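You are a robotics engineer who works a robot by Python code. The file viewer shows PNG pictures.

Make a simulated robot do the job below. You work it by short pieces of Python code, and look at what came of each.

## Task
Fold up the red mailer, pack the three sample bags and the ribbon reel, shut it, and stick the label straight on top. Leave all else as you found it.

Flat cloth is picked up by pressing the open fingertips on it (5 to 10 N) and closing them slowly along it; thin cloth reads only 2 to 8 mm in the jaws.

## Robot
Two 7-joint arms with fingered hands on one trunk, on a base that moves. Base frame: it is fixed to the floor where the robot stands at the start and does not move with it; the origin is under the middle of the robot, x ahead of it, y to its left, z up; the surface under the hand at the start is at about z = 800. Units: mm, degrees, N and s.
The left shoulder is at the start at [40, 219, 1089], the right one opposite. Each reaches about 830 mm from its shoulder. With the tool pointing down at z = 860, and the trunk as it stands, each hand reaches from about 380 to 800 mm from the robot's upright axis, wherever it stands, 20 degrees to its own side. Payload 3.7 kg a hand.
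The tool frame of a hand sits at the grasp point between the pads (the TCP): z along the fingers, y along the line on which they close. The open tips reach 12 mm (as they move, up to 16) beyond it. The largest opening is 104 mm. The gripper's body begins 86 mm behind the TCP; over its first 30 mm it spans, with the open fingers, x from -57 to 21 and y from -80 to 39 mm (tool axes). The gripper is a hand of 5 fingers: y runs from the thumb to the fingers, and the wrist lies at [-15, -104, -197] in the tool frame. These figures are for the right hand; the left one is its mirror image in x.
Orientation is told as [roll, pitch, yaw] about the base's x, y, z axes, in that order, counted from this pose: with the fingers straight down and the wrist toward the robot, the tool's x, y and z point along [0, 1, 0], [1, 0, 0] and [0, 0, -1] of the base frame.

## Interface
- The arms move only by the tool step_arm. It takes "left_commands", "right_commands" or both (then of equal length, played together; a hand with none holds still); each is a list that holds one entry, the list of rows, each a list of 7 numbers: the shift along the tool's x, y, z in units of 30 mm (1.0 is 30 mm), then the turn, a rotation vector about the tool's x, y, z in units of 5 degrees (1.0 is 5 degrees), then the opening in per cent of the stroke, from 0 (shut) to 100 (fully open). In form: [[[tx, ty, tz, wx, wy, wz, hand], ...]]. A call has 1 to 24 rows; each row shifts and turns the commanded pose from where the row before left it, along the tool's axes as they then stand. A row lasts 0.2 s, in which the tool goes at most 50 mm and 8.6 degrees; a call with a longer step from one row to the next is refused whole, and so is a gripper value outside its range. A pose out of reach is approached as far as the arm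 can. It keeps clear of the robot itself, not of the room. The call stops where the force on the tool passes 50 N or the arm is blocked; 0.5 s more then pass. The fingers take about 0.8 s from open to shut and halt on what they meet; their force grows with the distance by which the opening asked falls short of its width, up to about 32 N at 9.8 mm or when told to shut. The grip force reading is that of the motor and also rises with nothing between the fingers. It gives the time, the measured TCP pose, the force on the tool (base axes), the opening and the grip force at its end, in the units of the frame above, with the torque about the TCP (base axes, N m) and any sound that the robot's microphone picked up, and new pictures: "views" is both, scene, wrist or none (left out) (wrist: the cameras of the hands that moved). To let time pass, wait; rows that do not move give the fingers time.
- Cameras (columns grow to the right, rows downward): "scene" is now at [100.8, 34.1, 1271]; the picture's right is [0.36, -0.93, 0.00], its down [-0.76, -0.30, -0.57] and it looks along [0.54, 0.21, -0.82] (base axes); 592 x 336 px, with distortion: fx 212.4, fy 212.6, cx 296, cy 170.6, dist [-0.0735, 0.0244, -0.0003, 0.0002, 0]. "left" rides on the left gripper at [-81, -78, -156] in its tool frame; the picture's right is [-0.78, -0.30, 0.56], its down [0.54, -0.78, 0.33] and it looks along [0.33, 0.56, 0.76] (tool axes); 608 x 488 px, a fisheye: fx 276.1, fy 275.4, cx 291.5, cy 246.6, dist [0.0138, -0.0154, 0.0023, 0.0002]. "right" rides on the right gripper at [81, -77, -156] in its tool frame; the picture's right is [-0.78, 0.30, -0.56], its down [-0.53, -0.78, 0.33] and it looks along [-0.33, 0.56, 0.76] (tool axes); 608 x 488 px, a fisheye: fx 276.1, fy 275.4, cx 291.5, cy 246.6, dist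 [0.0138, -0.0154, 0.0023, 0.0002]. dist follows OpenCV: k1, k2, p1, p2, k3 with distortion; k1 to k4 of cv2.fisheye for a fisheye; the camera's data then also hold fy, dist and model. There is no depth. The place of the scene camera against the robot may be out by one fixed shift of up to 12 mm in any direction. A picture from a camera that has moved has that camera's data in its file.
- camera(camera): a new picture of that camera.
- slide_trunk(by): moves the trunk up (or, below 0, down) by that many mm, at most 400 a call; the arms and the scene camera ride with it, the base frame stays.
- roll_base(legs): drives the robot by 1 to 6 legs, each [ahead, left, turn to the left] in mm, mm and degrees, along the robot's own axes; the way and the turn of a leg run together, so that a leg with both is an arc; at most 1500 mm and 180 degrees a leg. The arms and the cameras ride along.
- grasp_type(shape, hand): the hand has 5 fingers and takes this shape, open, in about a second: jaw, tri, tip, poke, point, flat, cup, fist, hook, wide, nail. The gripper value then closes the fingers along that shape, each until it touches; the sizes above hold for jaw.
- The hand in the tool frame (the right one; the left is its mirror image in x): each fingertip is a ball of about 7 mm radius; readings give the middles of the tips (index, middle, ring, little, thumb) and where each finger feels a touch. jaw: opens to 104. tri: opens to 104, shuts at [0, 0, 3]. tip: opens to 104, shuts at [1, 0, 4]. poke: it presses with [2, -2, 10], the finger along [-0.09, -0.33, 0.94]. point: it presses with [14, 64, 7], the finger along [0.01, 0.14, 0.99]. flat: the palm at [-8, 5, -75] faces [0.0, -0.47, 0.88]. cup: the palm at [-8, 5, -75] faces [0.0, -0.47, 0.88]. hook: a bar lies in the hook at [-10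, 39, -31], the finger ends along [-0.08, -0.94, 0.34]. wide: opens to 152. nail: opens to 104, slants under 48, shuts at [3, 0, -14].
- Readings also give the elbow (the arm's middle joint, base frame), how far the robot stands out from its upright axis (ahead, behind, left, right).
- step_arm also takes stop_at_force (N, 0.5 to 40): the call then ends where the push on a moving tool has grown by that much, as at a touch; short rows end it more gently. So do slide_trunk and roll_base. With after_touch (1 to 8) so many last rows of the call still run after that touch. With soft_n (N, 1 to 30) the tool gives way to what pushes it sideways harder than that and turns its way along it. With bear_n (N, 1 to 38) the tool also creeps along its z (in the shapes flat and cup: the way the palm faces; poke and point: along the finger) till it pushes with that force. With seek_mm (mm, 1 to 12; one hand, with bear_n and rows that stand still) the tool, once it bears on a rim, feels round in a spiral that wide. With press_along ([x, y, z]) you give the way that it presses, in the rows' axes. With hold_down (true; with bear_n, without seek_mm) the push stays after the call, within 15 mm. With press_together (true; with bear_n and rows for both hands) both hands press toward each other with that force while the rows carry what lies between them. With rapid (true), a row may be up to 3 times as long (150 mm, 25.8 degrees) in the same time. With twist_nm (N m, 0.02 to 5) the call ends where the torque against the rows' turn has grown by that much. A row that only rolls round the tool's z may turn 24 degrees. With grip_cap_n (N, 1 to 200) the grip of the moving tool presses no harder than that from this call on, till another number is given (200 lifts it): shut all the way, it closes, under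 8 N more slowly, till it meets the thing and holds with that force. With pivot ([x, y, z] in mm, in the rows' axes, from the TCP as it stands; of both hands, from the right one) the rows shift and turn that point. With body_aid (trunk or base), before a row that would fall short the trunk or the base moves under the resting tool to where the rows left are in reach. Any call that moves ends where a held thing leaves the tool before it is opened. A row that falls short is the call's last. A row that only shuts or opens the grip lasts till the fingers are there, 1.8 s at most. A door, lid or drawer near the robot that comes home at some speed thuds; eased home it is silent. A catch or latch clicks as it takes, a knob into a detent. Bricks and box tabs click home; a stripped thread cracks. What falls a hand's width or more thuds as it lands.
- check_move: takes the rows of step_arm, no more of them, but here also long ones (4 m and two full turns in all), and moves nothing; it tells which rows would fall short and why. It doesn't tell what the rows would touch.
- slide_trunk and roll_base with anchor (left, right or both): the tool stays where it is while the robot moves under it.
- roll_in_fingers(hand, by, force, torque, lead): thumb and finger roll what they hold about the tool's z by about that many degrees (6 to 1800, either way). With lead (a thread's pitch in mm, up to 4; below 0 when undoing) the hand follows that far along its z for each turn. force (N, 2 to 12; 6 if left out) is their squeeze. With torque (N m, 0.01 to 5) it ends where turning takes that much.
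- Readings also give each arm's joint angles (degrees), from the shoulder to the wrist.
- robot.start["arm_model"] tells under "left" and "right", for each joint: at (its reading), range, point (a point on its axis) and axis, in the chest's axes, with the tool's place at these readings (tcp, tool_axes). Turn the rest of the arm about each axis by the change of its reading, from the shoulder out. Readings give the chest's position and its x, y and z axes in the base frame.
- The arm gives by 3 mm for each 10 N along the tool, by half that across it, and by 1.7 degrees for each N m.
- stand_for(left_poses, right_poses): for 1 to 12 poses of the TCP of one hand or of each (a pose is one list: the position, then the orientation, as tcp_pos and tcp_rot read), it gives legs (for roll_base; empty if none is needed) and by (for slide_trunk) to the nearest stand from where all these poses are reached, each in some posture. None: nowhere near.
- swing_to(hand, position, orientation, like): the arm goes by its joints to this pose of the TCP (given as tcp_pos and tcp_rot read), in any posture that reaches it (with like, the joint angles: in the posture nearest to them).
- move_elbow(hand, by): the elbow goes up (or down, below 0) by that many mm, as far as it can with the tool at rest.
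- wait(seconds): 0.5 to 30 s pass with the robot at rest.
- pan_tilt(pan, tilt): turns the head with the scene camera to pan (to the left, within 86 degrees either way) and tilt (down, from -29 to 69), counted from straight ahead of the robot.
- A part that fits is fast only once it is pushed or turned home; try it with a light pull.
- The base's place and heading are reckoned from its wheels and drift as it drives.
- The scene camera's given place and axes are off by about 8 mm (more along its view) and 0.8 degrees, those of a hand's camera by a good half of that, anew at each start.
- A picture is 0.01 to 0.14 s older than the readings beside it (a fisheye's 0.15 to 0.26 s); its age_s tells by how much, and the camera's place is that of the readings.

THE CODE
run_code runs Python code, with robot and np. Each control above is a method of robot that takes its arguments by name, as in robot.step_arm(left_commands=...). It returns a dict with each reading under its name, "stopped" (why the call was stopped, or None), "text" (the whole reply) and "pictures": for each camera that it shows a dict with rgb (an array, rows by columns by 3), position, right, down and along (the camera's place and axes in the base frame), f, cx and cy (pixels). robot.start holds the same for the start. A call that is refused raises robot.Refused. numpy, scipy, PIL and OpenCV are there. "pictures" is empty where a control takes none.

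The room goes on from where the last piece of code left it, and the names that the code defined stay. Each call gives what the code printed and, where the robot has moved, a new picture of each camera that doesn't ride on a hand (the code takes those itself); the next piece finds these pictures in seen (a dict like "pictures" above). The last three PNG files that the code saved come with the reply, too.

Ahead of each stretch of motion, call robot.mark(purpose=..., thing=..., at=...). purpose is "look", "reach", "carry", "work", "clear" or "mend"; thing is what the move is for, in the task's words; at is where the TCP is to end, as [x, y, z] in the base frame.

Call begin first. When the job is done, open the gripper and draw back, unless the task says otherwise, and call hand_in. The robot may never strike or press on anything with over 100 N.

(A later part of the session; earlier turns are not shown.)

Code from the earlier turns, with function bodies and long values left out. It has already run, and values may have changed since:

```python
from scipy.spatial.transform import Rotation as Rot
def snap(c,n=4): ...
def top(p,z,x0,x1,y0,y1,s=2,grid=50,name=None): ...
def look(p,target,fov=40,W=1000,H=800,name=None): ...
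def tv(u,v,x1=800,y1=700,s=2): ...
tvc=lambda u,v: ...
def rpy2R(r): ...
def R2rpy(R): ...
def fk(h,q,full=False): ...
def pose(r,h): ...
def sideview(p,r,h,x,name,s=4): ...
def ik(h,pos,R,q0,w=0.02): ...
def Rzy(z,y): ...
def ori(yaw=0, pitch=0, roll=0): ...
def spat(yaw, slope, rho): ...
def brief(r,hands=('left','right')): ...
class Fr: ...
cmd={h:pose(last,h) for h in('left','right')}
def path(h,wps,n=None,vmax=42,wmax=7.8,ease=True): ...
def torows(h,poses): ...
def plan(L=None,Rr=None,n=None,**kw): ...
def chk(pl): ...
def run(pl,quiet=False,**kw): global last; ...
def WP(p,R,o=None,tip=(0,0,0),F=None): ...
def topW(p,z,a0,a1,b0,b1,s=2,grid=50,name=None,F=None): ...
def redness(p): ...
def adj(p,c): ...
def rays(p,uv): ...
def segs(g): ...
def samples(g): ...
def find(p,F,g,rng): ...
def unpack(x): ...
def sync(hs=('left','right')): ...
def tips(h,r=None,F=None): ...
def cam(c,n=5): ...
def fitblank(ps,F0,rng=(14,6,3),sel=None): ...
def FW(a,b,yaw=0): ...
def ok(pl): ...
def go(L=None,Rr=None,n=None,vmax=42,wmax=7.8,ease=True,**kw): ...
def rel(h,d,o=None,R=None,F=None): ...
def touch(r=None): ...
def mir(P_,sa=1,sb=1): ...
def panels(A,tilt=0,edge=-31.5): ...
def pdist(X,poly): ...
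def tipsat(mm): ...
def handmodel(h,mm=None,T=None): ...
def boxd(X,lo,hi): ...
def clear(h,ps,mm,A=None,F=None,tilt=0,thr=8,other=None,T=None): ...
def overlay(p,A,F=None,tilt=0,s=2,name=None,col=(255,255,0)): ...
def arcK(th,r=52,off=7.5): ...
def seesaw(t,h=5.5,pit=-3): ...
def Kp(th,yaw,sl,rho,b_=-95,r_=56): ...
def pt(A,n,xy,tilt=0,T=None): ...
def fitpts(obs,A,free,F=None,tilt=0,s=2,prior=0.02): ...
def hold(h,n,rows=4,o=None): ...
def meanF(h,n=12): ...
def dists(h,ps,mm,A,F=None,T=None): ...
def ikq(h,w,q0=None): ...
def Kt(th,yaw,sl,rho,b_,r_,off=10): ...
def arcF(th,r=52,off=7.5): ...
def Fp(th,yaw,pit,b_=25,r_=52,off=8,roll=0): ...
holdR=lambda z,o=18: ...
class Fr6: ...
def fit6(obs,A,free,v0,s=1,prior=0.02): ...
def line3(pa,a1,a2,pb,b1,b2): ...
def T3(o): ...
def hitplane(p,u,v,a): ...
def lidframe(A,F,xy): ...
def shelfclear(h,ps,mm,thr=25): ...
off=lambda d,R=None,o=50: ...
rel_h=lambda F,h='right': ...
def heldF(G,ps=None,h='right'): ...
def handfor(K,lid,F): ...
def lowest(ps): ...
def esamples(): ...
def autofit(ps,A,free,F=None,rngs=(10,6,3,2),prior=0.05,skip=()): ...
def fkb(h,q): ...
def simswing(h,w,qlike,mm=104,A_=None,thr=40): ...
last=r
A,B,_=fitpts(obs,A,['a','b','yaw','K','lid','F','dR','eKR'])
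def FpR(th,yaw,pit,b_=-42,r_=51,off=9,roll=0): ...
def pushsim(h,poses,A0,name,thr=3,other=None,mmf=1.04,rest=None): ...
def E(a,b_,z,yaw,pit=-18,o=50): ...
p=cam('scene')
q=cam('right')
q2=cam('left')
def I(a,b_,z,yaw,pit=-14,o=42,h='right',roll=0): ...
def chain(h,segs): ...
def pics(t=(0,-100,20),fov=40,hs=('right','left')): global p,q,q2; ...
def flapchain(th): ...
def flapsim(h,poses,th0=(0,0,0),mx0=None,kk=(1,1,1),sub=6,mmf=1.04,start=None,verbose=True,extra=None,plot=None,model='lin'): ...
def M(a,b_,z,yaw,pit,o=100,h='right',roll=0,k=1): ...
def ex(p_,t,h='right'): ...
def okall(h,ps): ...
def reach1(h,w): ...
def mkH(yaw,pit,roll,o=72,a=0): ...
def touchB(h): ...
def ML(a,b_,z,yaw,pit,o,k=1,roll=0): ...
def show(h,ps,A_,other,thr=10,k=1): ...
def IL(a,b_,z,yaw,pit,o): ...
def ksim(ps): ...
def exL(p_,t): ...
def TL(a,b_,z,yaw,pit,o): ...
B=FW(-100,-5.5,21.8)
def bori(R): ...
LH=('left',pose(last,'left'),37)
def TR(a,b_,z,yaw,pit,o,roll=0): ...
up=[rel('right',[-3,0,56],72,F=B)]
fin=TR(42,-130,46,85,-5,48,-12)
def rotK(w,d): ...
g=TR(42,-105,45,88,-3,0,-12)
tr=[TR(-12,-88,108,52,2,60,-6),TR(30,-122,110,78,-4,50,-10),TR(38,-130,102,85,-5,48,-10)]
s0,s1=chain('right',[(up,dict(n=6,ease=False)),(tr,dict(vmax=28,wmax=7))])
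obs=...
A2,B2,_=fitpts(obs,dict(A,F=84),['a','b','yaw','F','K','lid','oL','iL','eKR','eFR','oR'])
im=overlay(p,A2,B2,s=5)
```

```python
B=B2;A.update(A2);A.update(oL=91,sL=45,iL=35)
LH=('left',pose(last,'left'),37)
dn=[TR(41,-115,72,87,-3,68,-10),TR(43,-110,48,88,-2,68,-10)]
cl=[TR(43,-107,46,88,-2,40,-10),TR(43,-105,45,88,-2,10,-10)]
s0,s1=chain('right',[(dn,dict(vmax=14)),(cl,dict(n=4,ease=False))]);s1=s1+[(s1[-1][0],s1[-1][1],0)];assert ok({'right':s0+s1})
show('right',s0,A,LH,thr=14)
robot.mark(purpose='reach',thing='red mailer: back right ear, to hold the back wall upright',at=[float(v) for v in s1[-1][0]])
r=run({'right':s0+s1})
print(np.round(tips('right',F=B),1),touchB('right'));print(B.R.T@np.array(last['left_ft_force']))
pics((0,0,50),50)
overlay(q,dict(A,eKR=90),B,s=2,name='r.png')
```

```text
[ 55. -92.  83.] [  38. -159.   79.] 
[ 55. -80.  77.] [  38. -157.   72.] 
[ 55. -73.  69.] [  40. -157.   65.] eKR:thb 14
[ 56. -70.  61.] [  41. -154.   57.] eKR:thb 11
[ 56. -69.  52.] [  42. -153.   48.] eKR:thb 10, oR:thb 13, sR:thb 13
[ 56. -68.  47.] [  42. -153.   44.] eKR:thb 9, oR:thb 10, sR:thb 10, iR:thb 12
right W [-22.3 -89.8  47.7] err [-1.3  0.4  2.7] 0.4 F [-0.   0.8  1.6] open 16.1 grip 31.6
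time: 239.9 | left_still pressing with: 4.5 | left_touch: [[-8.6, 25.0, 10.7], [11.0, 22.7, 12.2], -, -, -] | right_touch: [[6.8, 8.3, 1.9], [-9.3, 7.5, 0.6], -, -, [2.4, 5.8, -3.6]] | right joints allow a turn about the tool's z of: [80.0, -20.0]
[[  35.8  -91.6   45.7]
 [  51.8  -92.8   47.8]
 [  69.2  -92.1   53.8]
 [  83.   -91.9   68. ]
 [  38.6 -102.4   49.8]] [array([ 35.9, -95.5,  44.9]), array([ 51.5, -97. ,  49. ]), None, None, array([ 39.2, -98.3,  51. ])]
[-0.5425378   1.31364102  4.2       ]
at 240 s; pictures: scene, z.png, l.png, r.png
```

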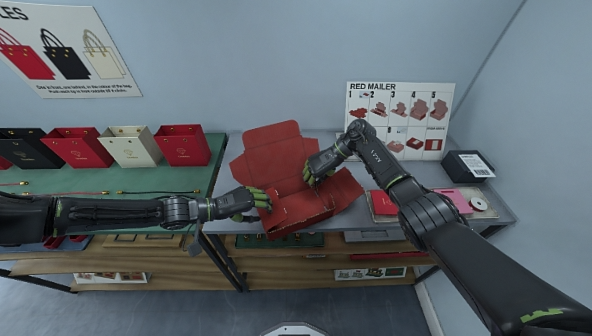

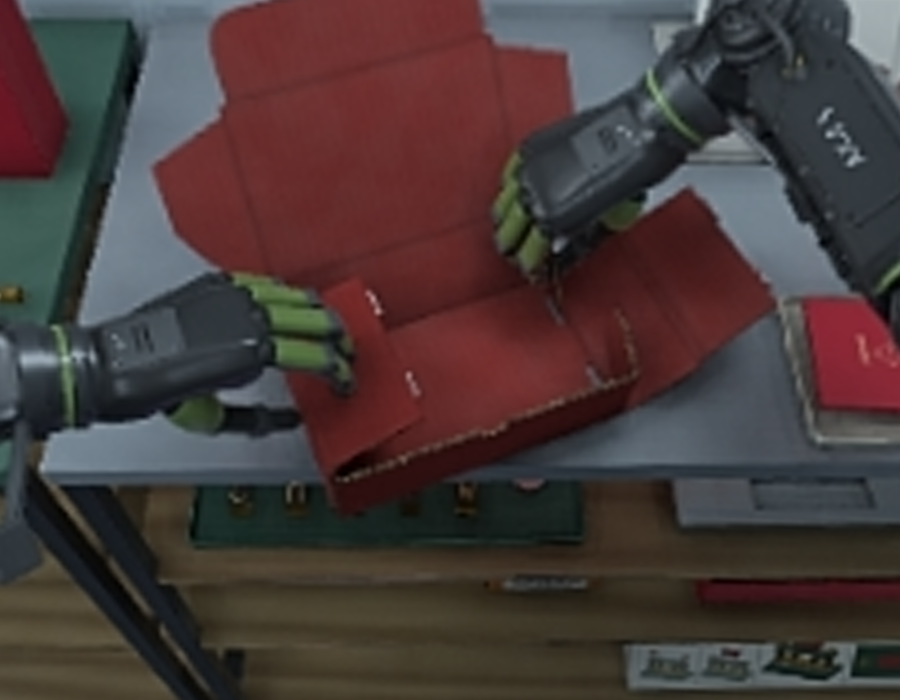

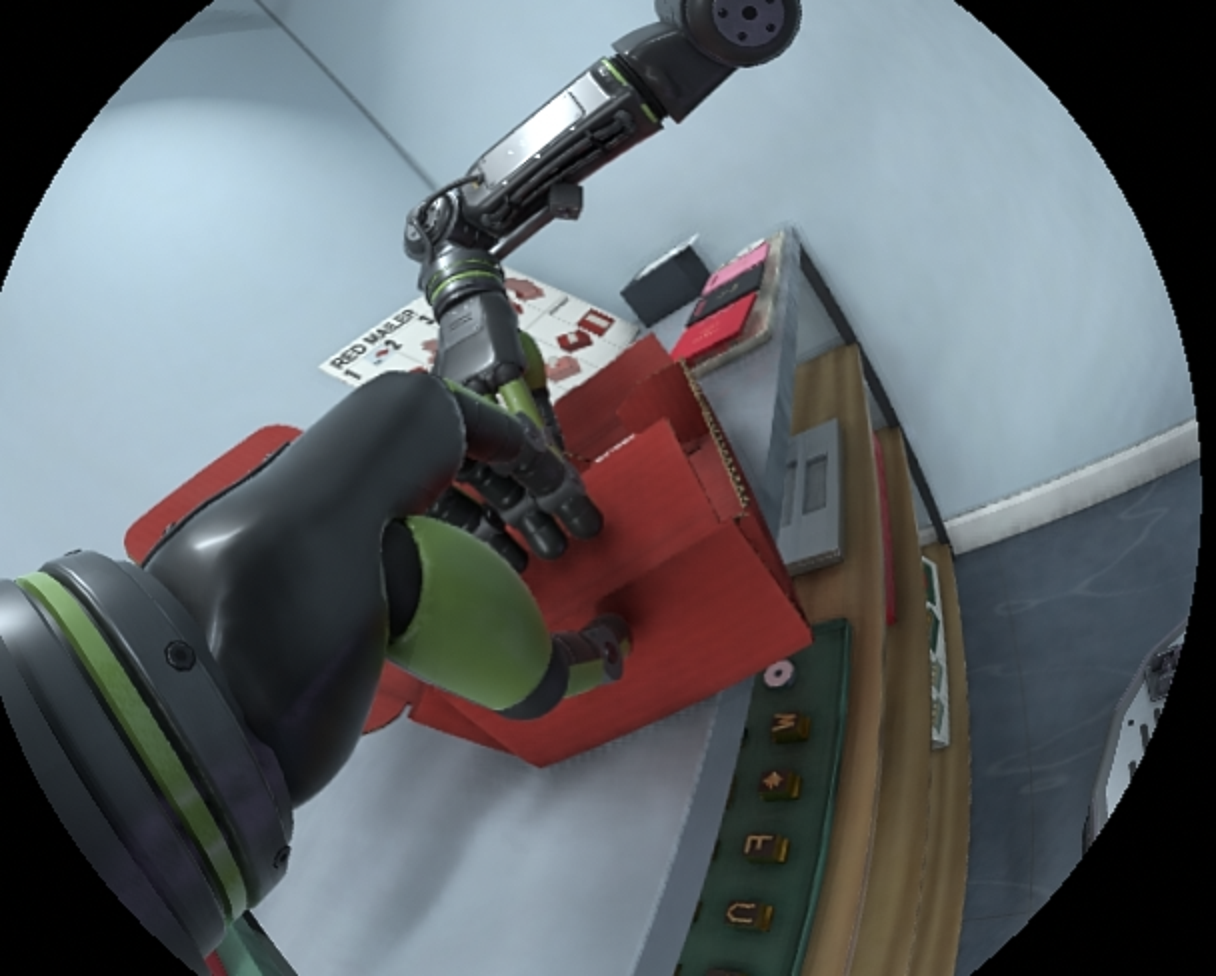

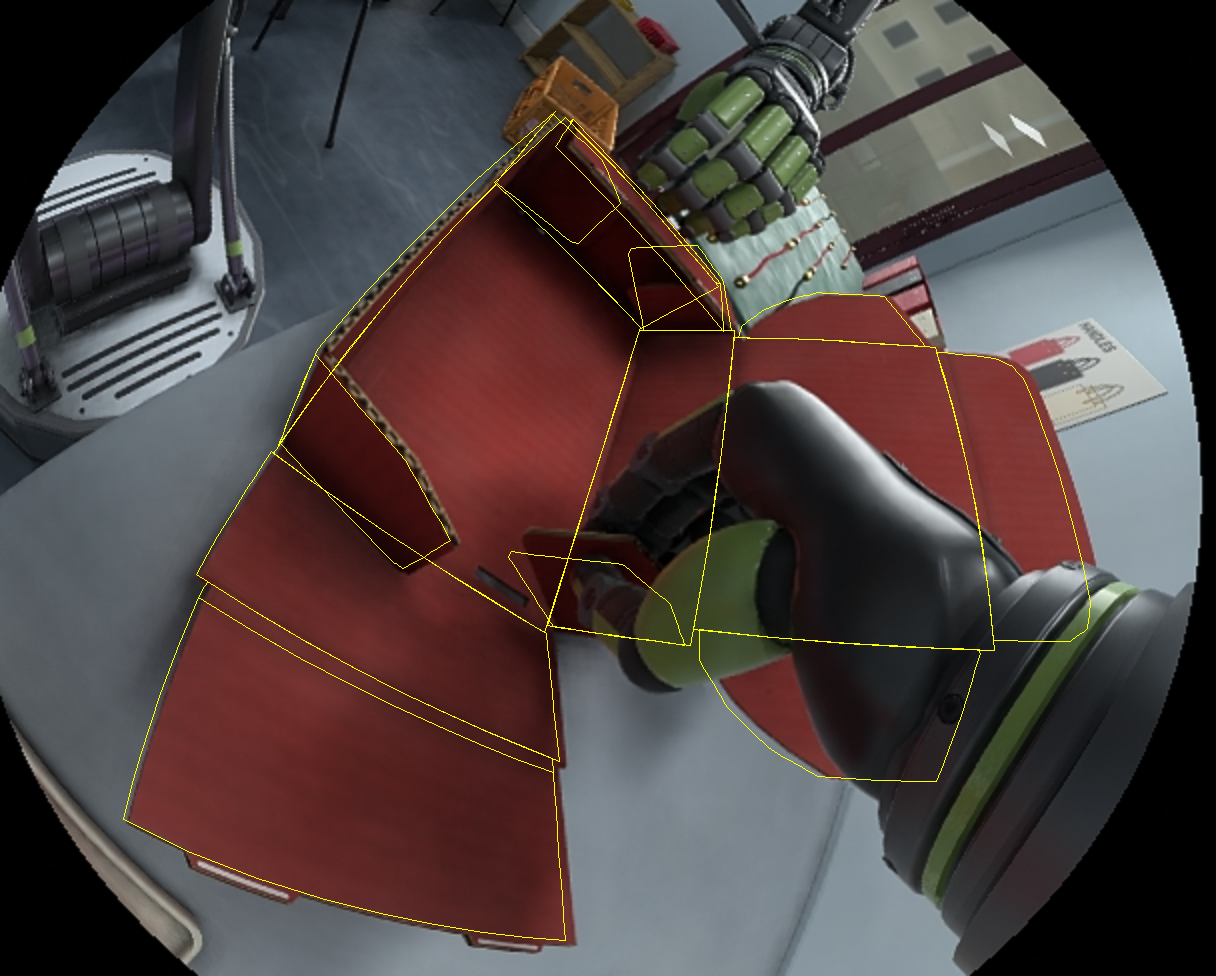

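```python
sync(('left',));cmd['left']=(cmd['left'][0]-[0,0,3],cmd['left'][1])
wl=ML(-4,75,88,-90,-40,39)
sl,=chain('left',[([wl],dict(n=3))])
g=(cmd['right'][0],cmd['right'][1],0)
ds=np.r_[0,0,0,1.5,5,9,13,17,21,24.5,27,28]
sr=[rotK(g,d) for d in ds];sl=sl+[sl[-1]]*(len(sr)-len(sl))
pl={'left':sl,'right':sr};assert ok(pl)
print(clear('right',sr[-1],3,dict(A,K=87,eKR=100,lid=-3),thr=12,other=LH))
robot.mark(purpose='work',thing='red mailer: back wall upright',at=[float(v) for v in sr[-1][0]])
r=run(pl)
print(np.round(tips('right',F=B),1),touchB('right'));print(np.round(tips('left',F=B),1),touchB('left'),B.R.T@np.array(last['left_ft_force']),B.R.T@np.array(last['right_ft_force']),B.R.T@np.array(last['right_ft_torque']))
pics((0,0,50),50)
overlay(q,dict(A,eKR=100,K=87,sL=40,iL=30),B,s=2,name='r.png')
```

```text
eFR:then 4, eKR:idx -7
left W [-153.9   78.3   74.5] err [-2.   2.4  0.3] 0.7 F [-0.1  0.6 -1.3] open 37.9 grip 0.1
right W [-40.1 -97.2  30.9] err [-1.7  0.2  2.3] 0.3 F [-0.5  0.2  1.6] open 8.3 grip 31.9
time: 243.5 | left_touch: [-, -, -, -, [0.0, -17.1, 6.4]] | right_touch: [[5.7, 8.7, 1.8], [-10.3, 4.4, 1.3], [-25.0, 0.6, -1.8], -, [1.3, 4.5, -1.3]] | left joints allow a turn about the tool's z of: [250.0, -20.0] | right joints allow a turn about the tool's z of: [90.0, -210.0]
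[[  20.8  -91.3   25.8]
 [  34.3  -97.2   36.8]
 [  45.  -100.4   47.4]
 [  50.3  -97.2   66.8]
 [  19.8 -103.5   30.7]] [array([ 19.5, -95.2,  26.4]), array([  31.7, -100.2,   36.4]), array([  41.3, -104.6,   47.8]), None, array([ 21. , -99.7,  31.3])]
[[-21.   79.9  87.5]
 [ -4.7  80.1  88.5]
 [ 11.8  81.1  91.5]
 [ 25.3  88.1 101.6]
 [-16.3 116.   60.7]] [None, None, None, None, array([-15.9, 110.6,  58.7])] [ 0.10802919  0.62316105 -1.3       ] [-0.39300106  0.32488485  1.6       ] [ 0.06165089 -0.0331537   0.01      ]
at 243 s; pictures: scene, z.png, l.png, r.png
```

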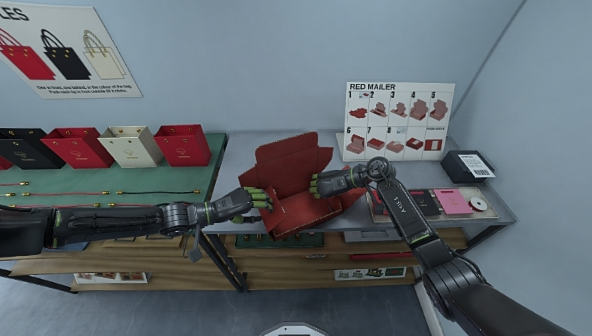

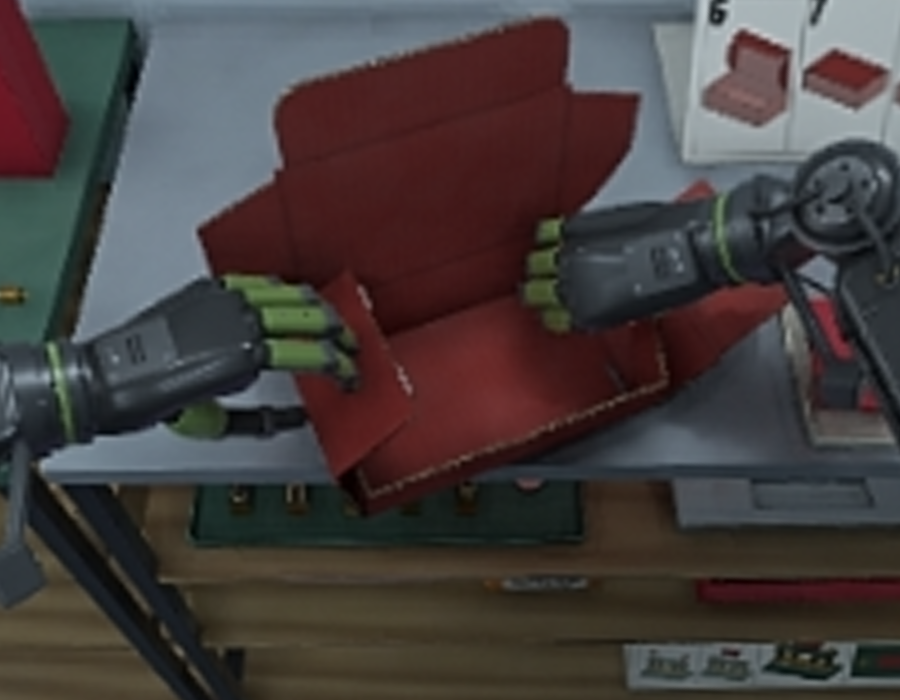

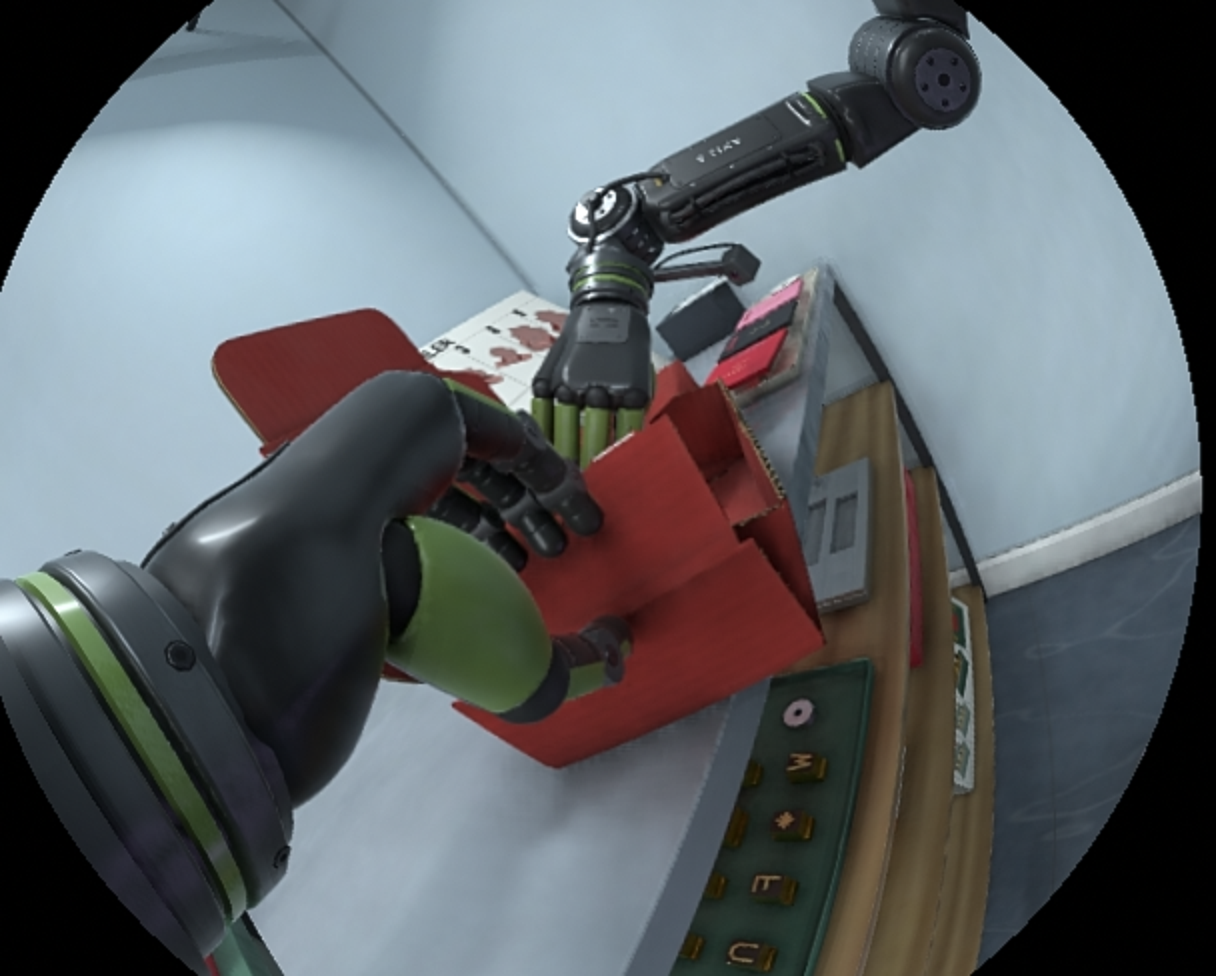

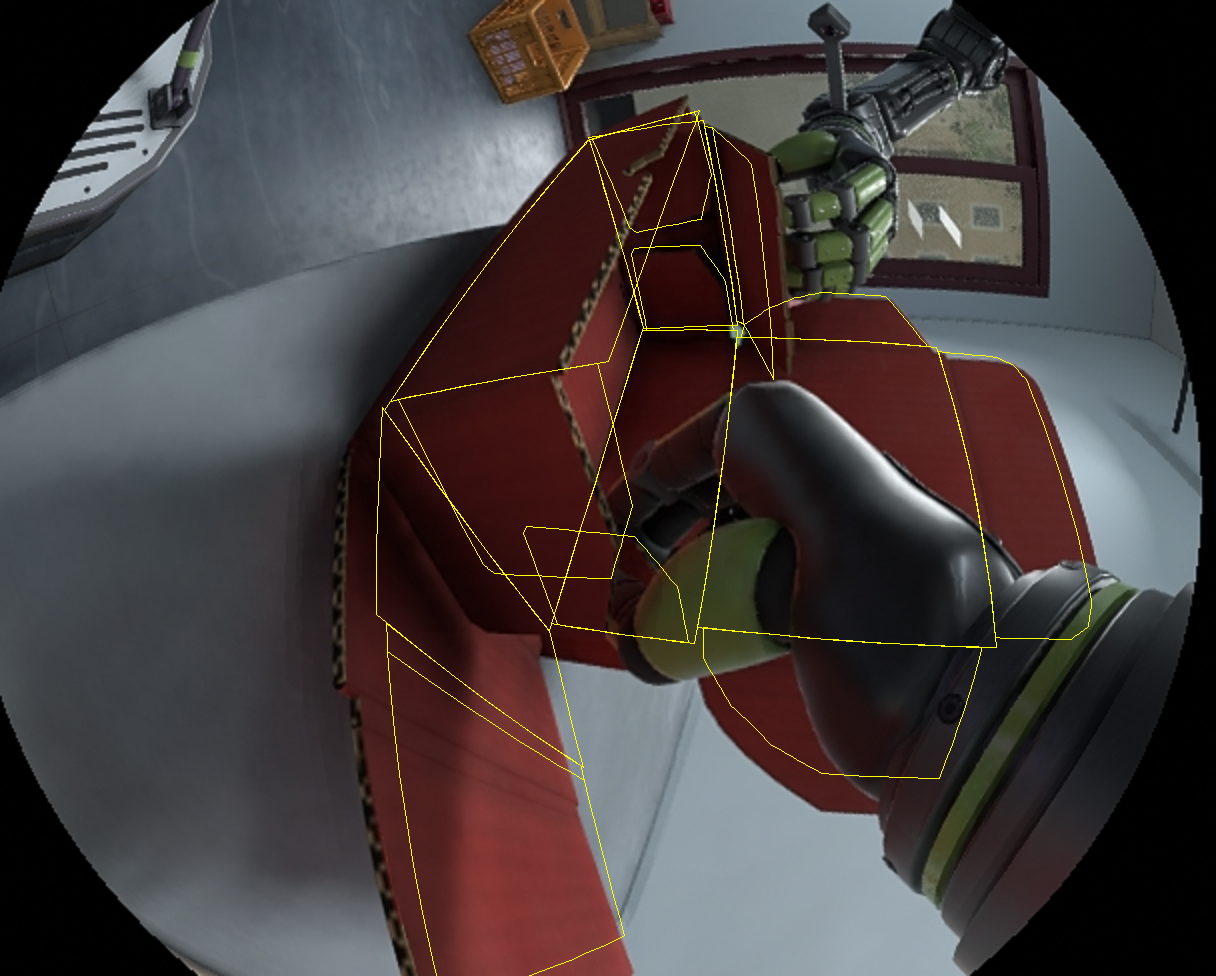

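```python
obs=[(q,'F',(-129.5,-105),558,372),(q,'oR',(-67.5,-171.5),341,686),(q,'oR',(67.5,-171.5),578,806),(q,'base',(66.5,105),642,328),(q,'base',(-66.5,108.5),590,137),(q,'dL',(233,152),886,297),(q,'oL',(-67.5,171.5),688,97),
 (q2,'base',(66.5,108.5),558,768),(q2,'base',(-66.5,108.5),823,640),(q2,'oL',(-67.5,171.5),753,540),(q2,'oL',(67.5,171.5),452,705),(q2,'iL',(-61,239),667,418),(q2,'F',(-129.5,105),783,503),(q2,'F',(-129.5,-105),722,383),(q2,'iR',(-61,-239),679,362)]
A2,B2,_=fitpts(obs,dict(A,F=74,K=87,oL=80,sL=40,iL=35),['a','b','yaw','F','K','oL','iL','oR'])
A2['eKR']=115
overlay(q,A2,B2,s=2,name='r.png');overlay(q2,A2,B2,s=2,name='l.png')
im=overlay(p,A2,B2,s=5);im.crop((1000,560,2050,1360)).save('c.png')
print(np.round(tips('left',F=B2),1));print(np.round(tips('right',F=B2),1))
```

```text
{'a': -100.1, 'b': -26.7, 'yaw': 23.1, 'F': 75.8, 'K': 87.1, 'oL': 78.4, 'iL': 31.9, 'oR': 31.9} res [1.2 0.7 2.5 4.6 6.2 2.  7.5 0.3 0.9 0.3 2.  0.7 2.4 3.5 0.7]
[[-13.7  96.3  87.5]
 [  2.6  96.3  88.5]
 [ 19.1  97.1  91.5]
 [ 32.8 103.9 101.6]
 [ -8.4 132.3  60.7]]
[[ 25.7 -75.5  25.8]
 [ 39.2 -81.5  36.8]
 [ 49.8 -84.9  47.4]
 [ 55.2 -81.8  66.8]
 [ 24.6 -87.6  30.7]]
at 243 s; pictures: r.png, l.png, c.png
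```

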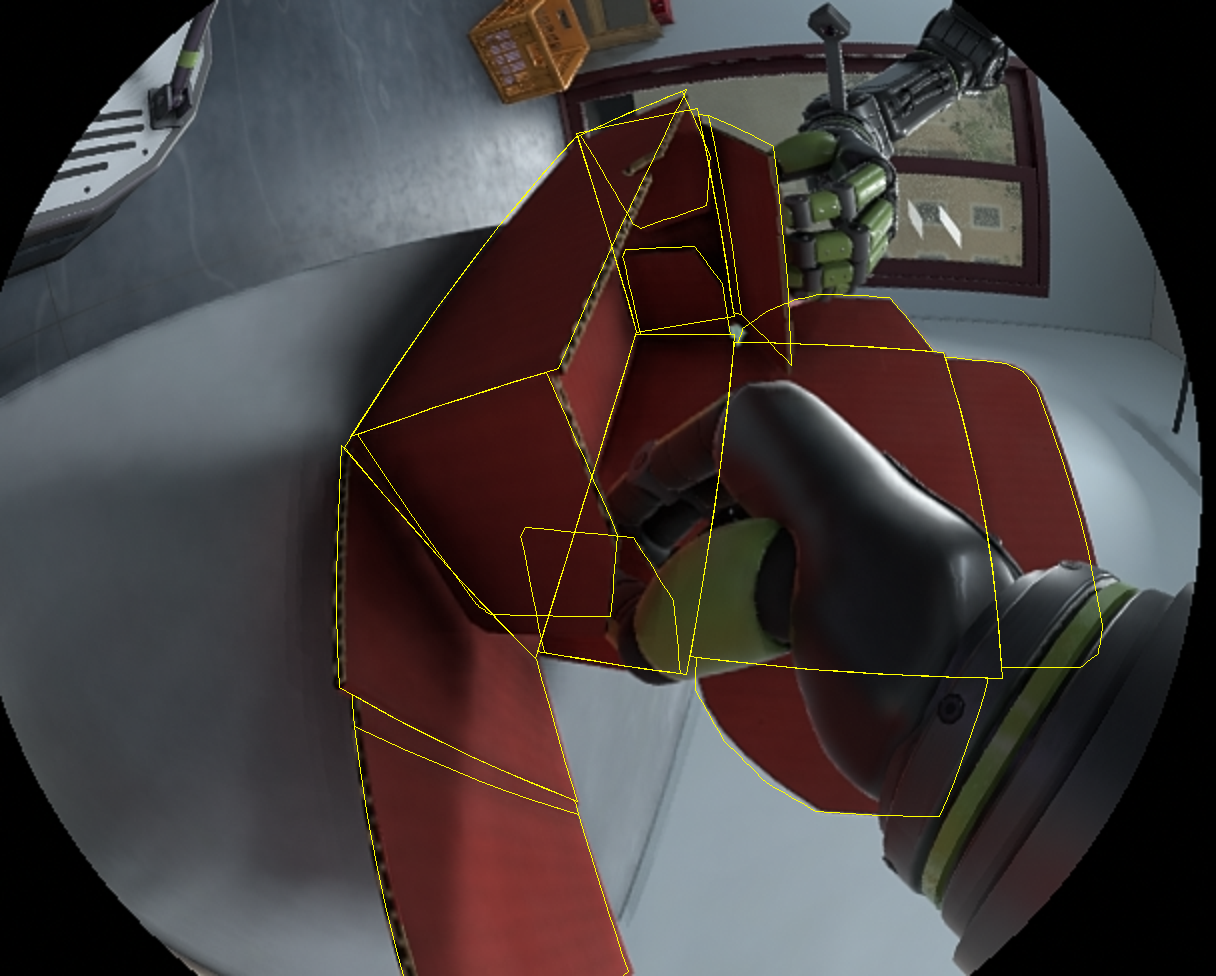

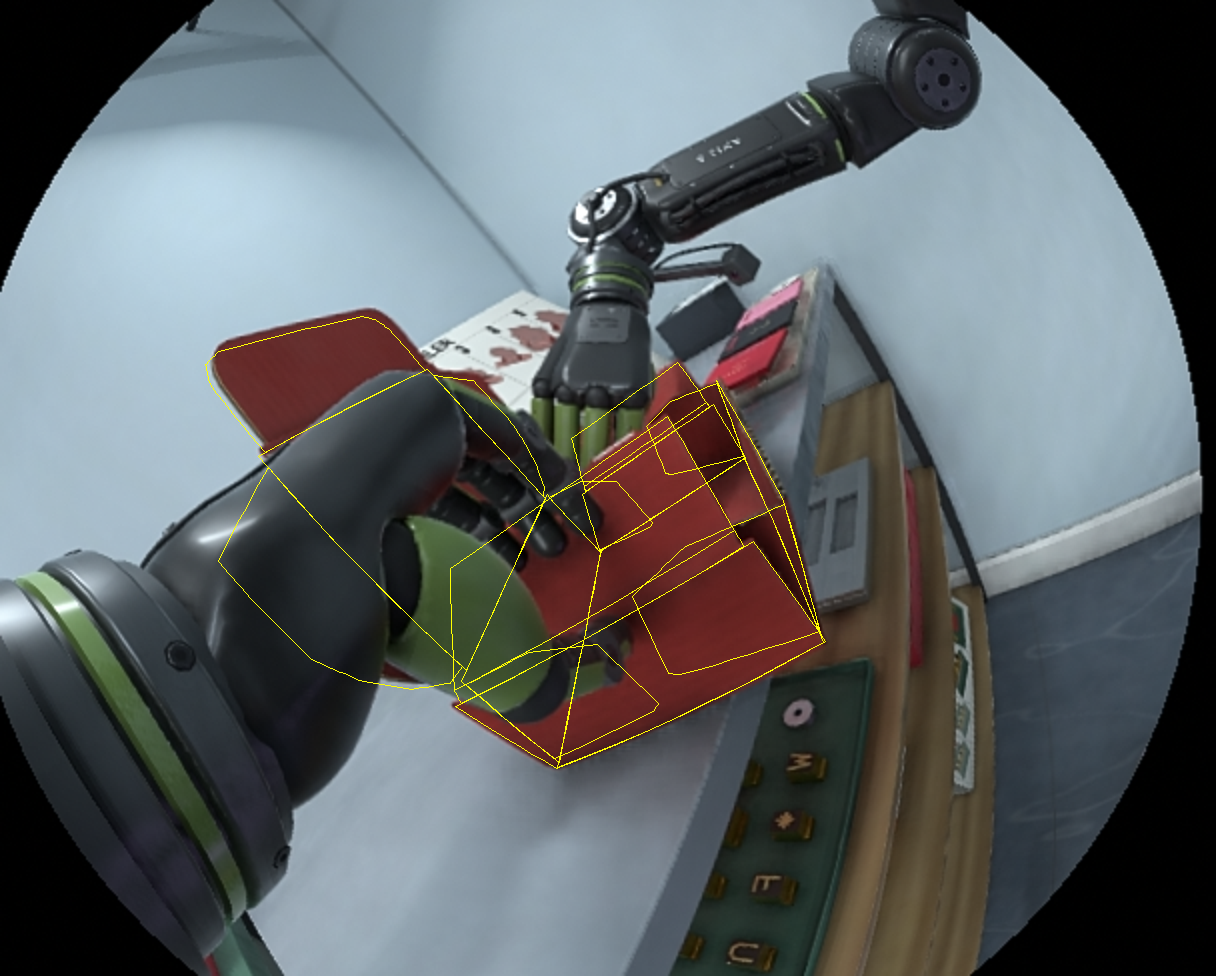

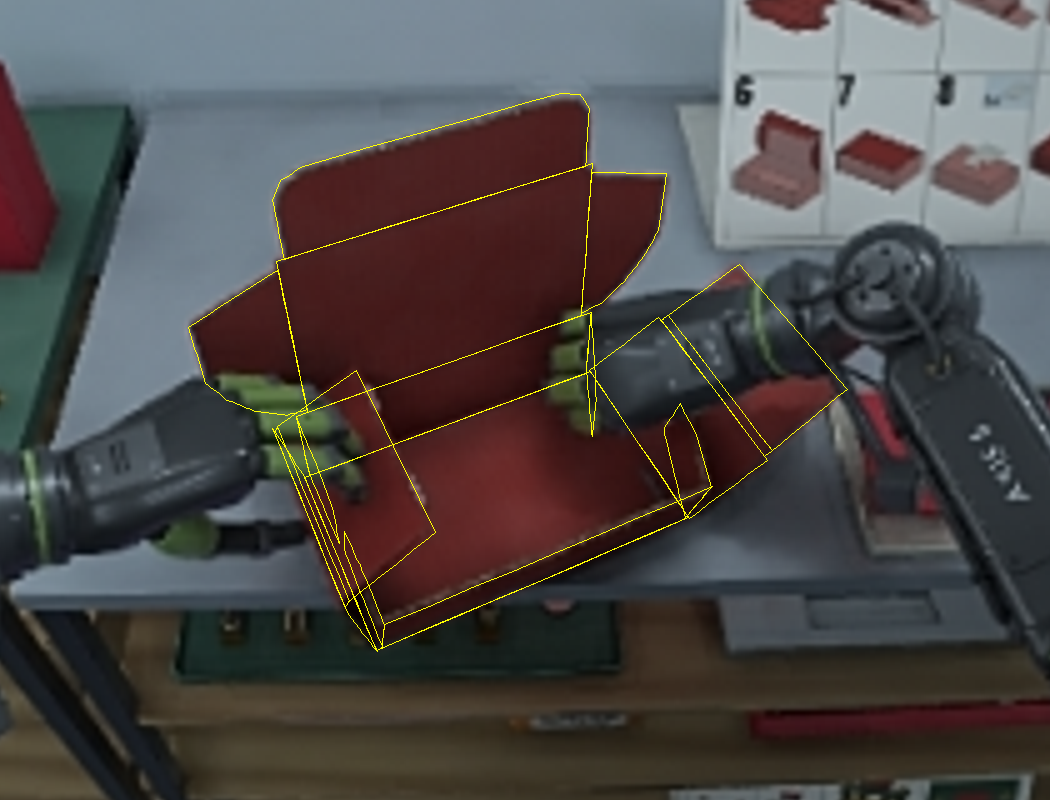

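```python
B=B2;A.update(A2)
RH=('right',pose(last,'right'),3)
ov=[ML(0,84,82,-90,-36,35),ML(-2,72,72,-90,-30,38),ML(-3,70,50,-90,-18,33)]
s3,=chain('left',[(ov,dict(vmax=8,wmax=3.5))]);print(len(s3));assert ok({'left':s3})
show('left',s3,dict(A,oL=0,sL=0,iL=0),RH,thr=-20)
robot.mark(purpose='work',thing='red mailer: left inner wall',at=[float(v) for v in s3[-1][0]])
r=run({'left':s3},stop_at_force=14)
def st():
    for h in('left','right'): print(h,np.round(tips(h,F=B),1).tolist(),[None if t is None else t.tolist() for t in touchB(h)],'F',np.round(B.R.T@np.array(last[h+'_ft_force']),1),'T',np.round(B.R.T@np.array(last[h+'_ft_torque']),2))
st()
pics((0,0,50),50)
overlay(q,dict(A,oL=89,sL=60,iL=60),B,s=2,name='r.png')
```

```text
9
[ 2. 89. 86.] [ -8. 132.  54.] 
[ 0. 84. 82.] [-11. 126.  53.] 
[-1. 78. 78.] [-12. 122.  50.] 
[-2. 72. 73.] [-13. 119.  47.] 
[-2. 71. 68.] [-13. 118.  44.] 
[-3. 70. 62.] [-14. 118.  42.] 
[-3. 70. 57.] [-14. 117.  39.] 
[-3. 70. 52.] [-14. 117.  37.] 
[-3. 70. 50.] [-14. 117.  36.] 
left W [-150.7   57.5   64.7] err [-0.9  3.3 17.7] 6.8 F [-1.1  3.   3.5] open 36.4 grip 5.4
time: 245.7 | left_touch: [[-9.9, 24.1, 11.9], [8.5, 22.7, 11.1], -, -, [-1.3, -18.7, 4.9]] | right_touch: [[7.9, 8.1, 2.8], [-10.4, 4.2, 0.7], -, -, [1.4, 5.2, -1.2]] | left joints allow a turn about the tool's z of: [270.0, 0.0] | stopped in row 8 (left hand): the force on the tool changed by as much as was asked; the commanded pose now lies on the row's line, as far along as the tool got
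left [[-19.7, 74.5, 71.3], [-2.2, 73.2, 73.0], [15.0, 79.5, 73.2], [27.9, 82.5, 85.4], [-13.8, 117.7, 52.9]] [[-23.0, 70.3, 63.8], [-4.6, 72.1, 64.2], None, None, [-14.7, 112.2, 52.4]] F [0.2 3.2 3.5] T [-0.09 -0.02 -0.01]
right [[25.5, -76.9, 24.1], [39.3, -82.0, 37.0], [49.2, -85.0, 48.7], [55.2, -82.4, 67.0], [24.7, -88.0, 30.7]] [[23.4, -80.2, 24.3], [36.4, -85.1, 37.1], None, None, [26.0, -83.5, 31.3]] F [ 0.6 -2.7  0.7] T [ 0.09 -0.06 -0.04]
at 246 s; pictures: scene, z.png, l.png, r.png
```

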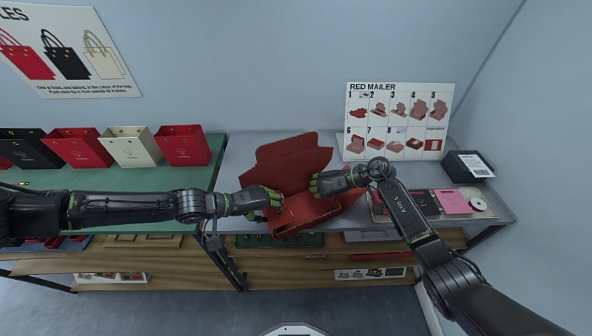

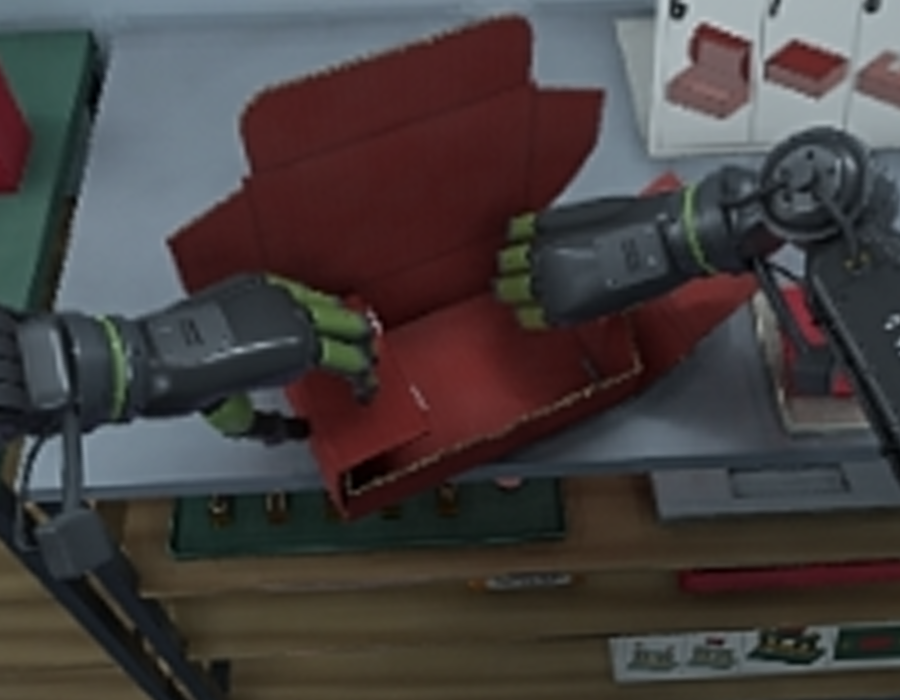

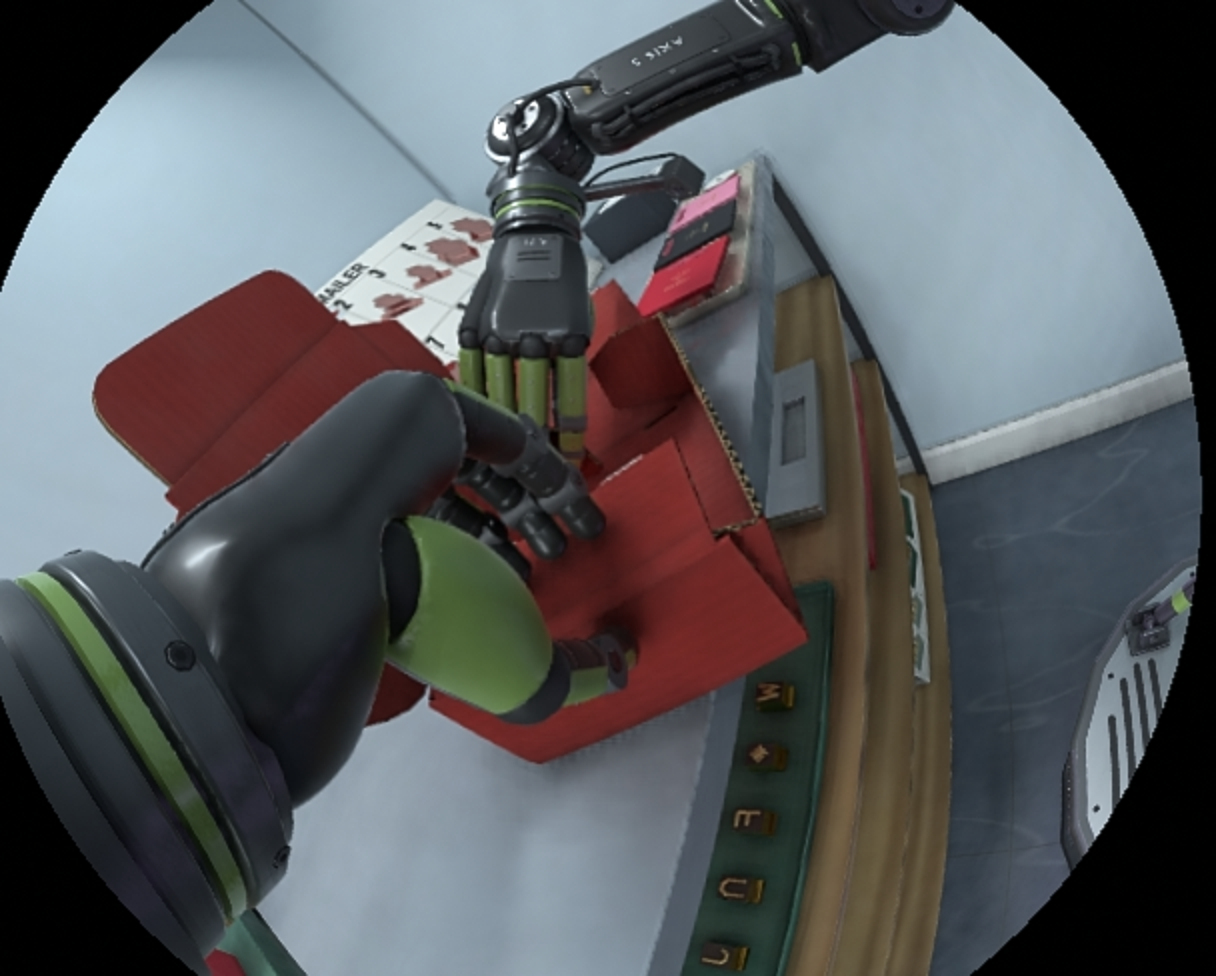

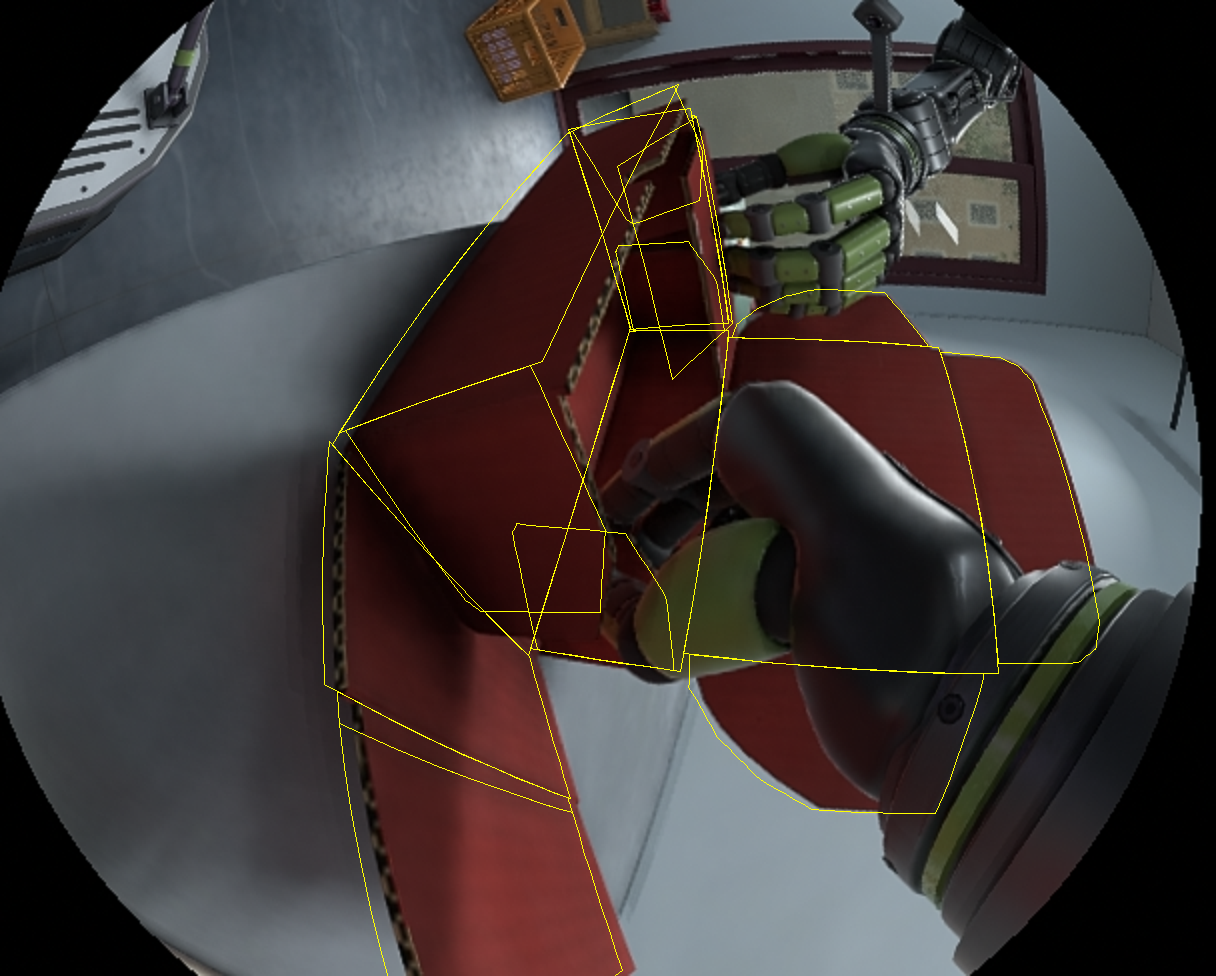

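```python
obs=[(q,'F',(-129.5,-105),566,393),(q,'oR',(-67.5,-171.5),341,688),(q,'oR',(67.5,-171.5),579,806),(q,'dL',(233,152),886,293),
 (q2,'base',(66.5,108.5),540,764),(q2,'base',(-66.5,108.5),806,637),(q2,'oL',(-67.5,171.5),727,537),(q2,'iL',(-61,239),676,439),(q2,'F',(-129.5,105),763,517),(q2,'F',(-129.5,-105),661,313),(q2,'iR',(-61,-239),615,281),(q2,'base',(-35,-101.5),661,421),(q2,'lid',(259,97.5),166,494),(q2,'dR',(233,-152),391,320)]
A2,B2,_=fitpts(obs,dict(A,F=78,K=87,oL=88,sL=45,iL=50),['a','b','yaw','F','K','lid','oL','iL','oR'])
overlay(q2,A2,B2,s=2,name='l.png')
look(q2,B.p([-55,103,60]),25,1000,800,'a.png')
look(q,B.p([0,90,55]),40,1000,800,'b.png')
print(np.round(tips('left',F=B2),1));print(np.round(tips('right',F=B2),1))
```

```text
{'a': -98.9, 'b': -26.6, 'yaw': 23.4, 'F': 80.2, 'K': 85.4, 'lid': 4.8, 'oL': 90.4, 'iL': 48.3, 'oR': 33.6} res [3.4 0.5 4.3 2.4 0.9 0.2 0.6 1.4 4.8 4.  3.1 1.6 0.6 1.5]
[[-20.6  75.   71.3]
 [ -3.1  73.6  73. ]
 [ 14.2  79.8  73.2]
 [ 27.1  82.8  85.4]
 [-14.4 118.1  52.9]]
[[ 24.  -76.7  24.1]
 [ 37.8 -81.8  37. ]
 [ 47.7 -84.9  48.7]
 [ 53.6 -82.3  67. ]
 [ 23.2 -87.7  30.7]]
at 246 s; pictures: l.png, a.png, b.png
```

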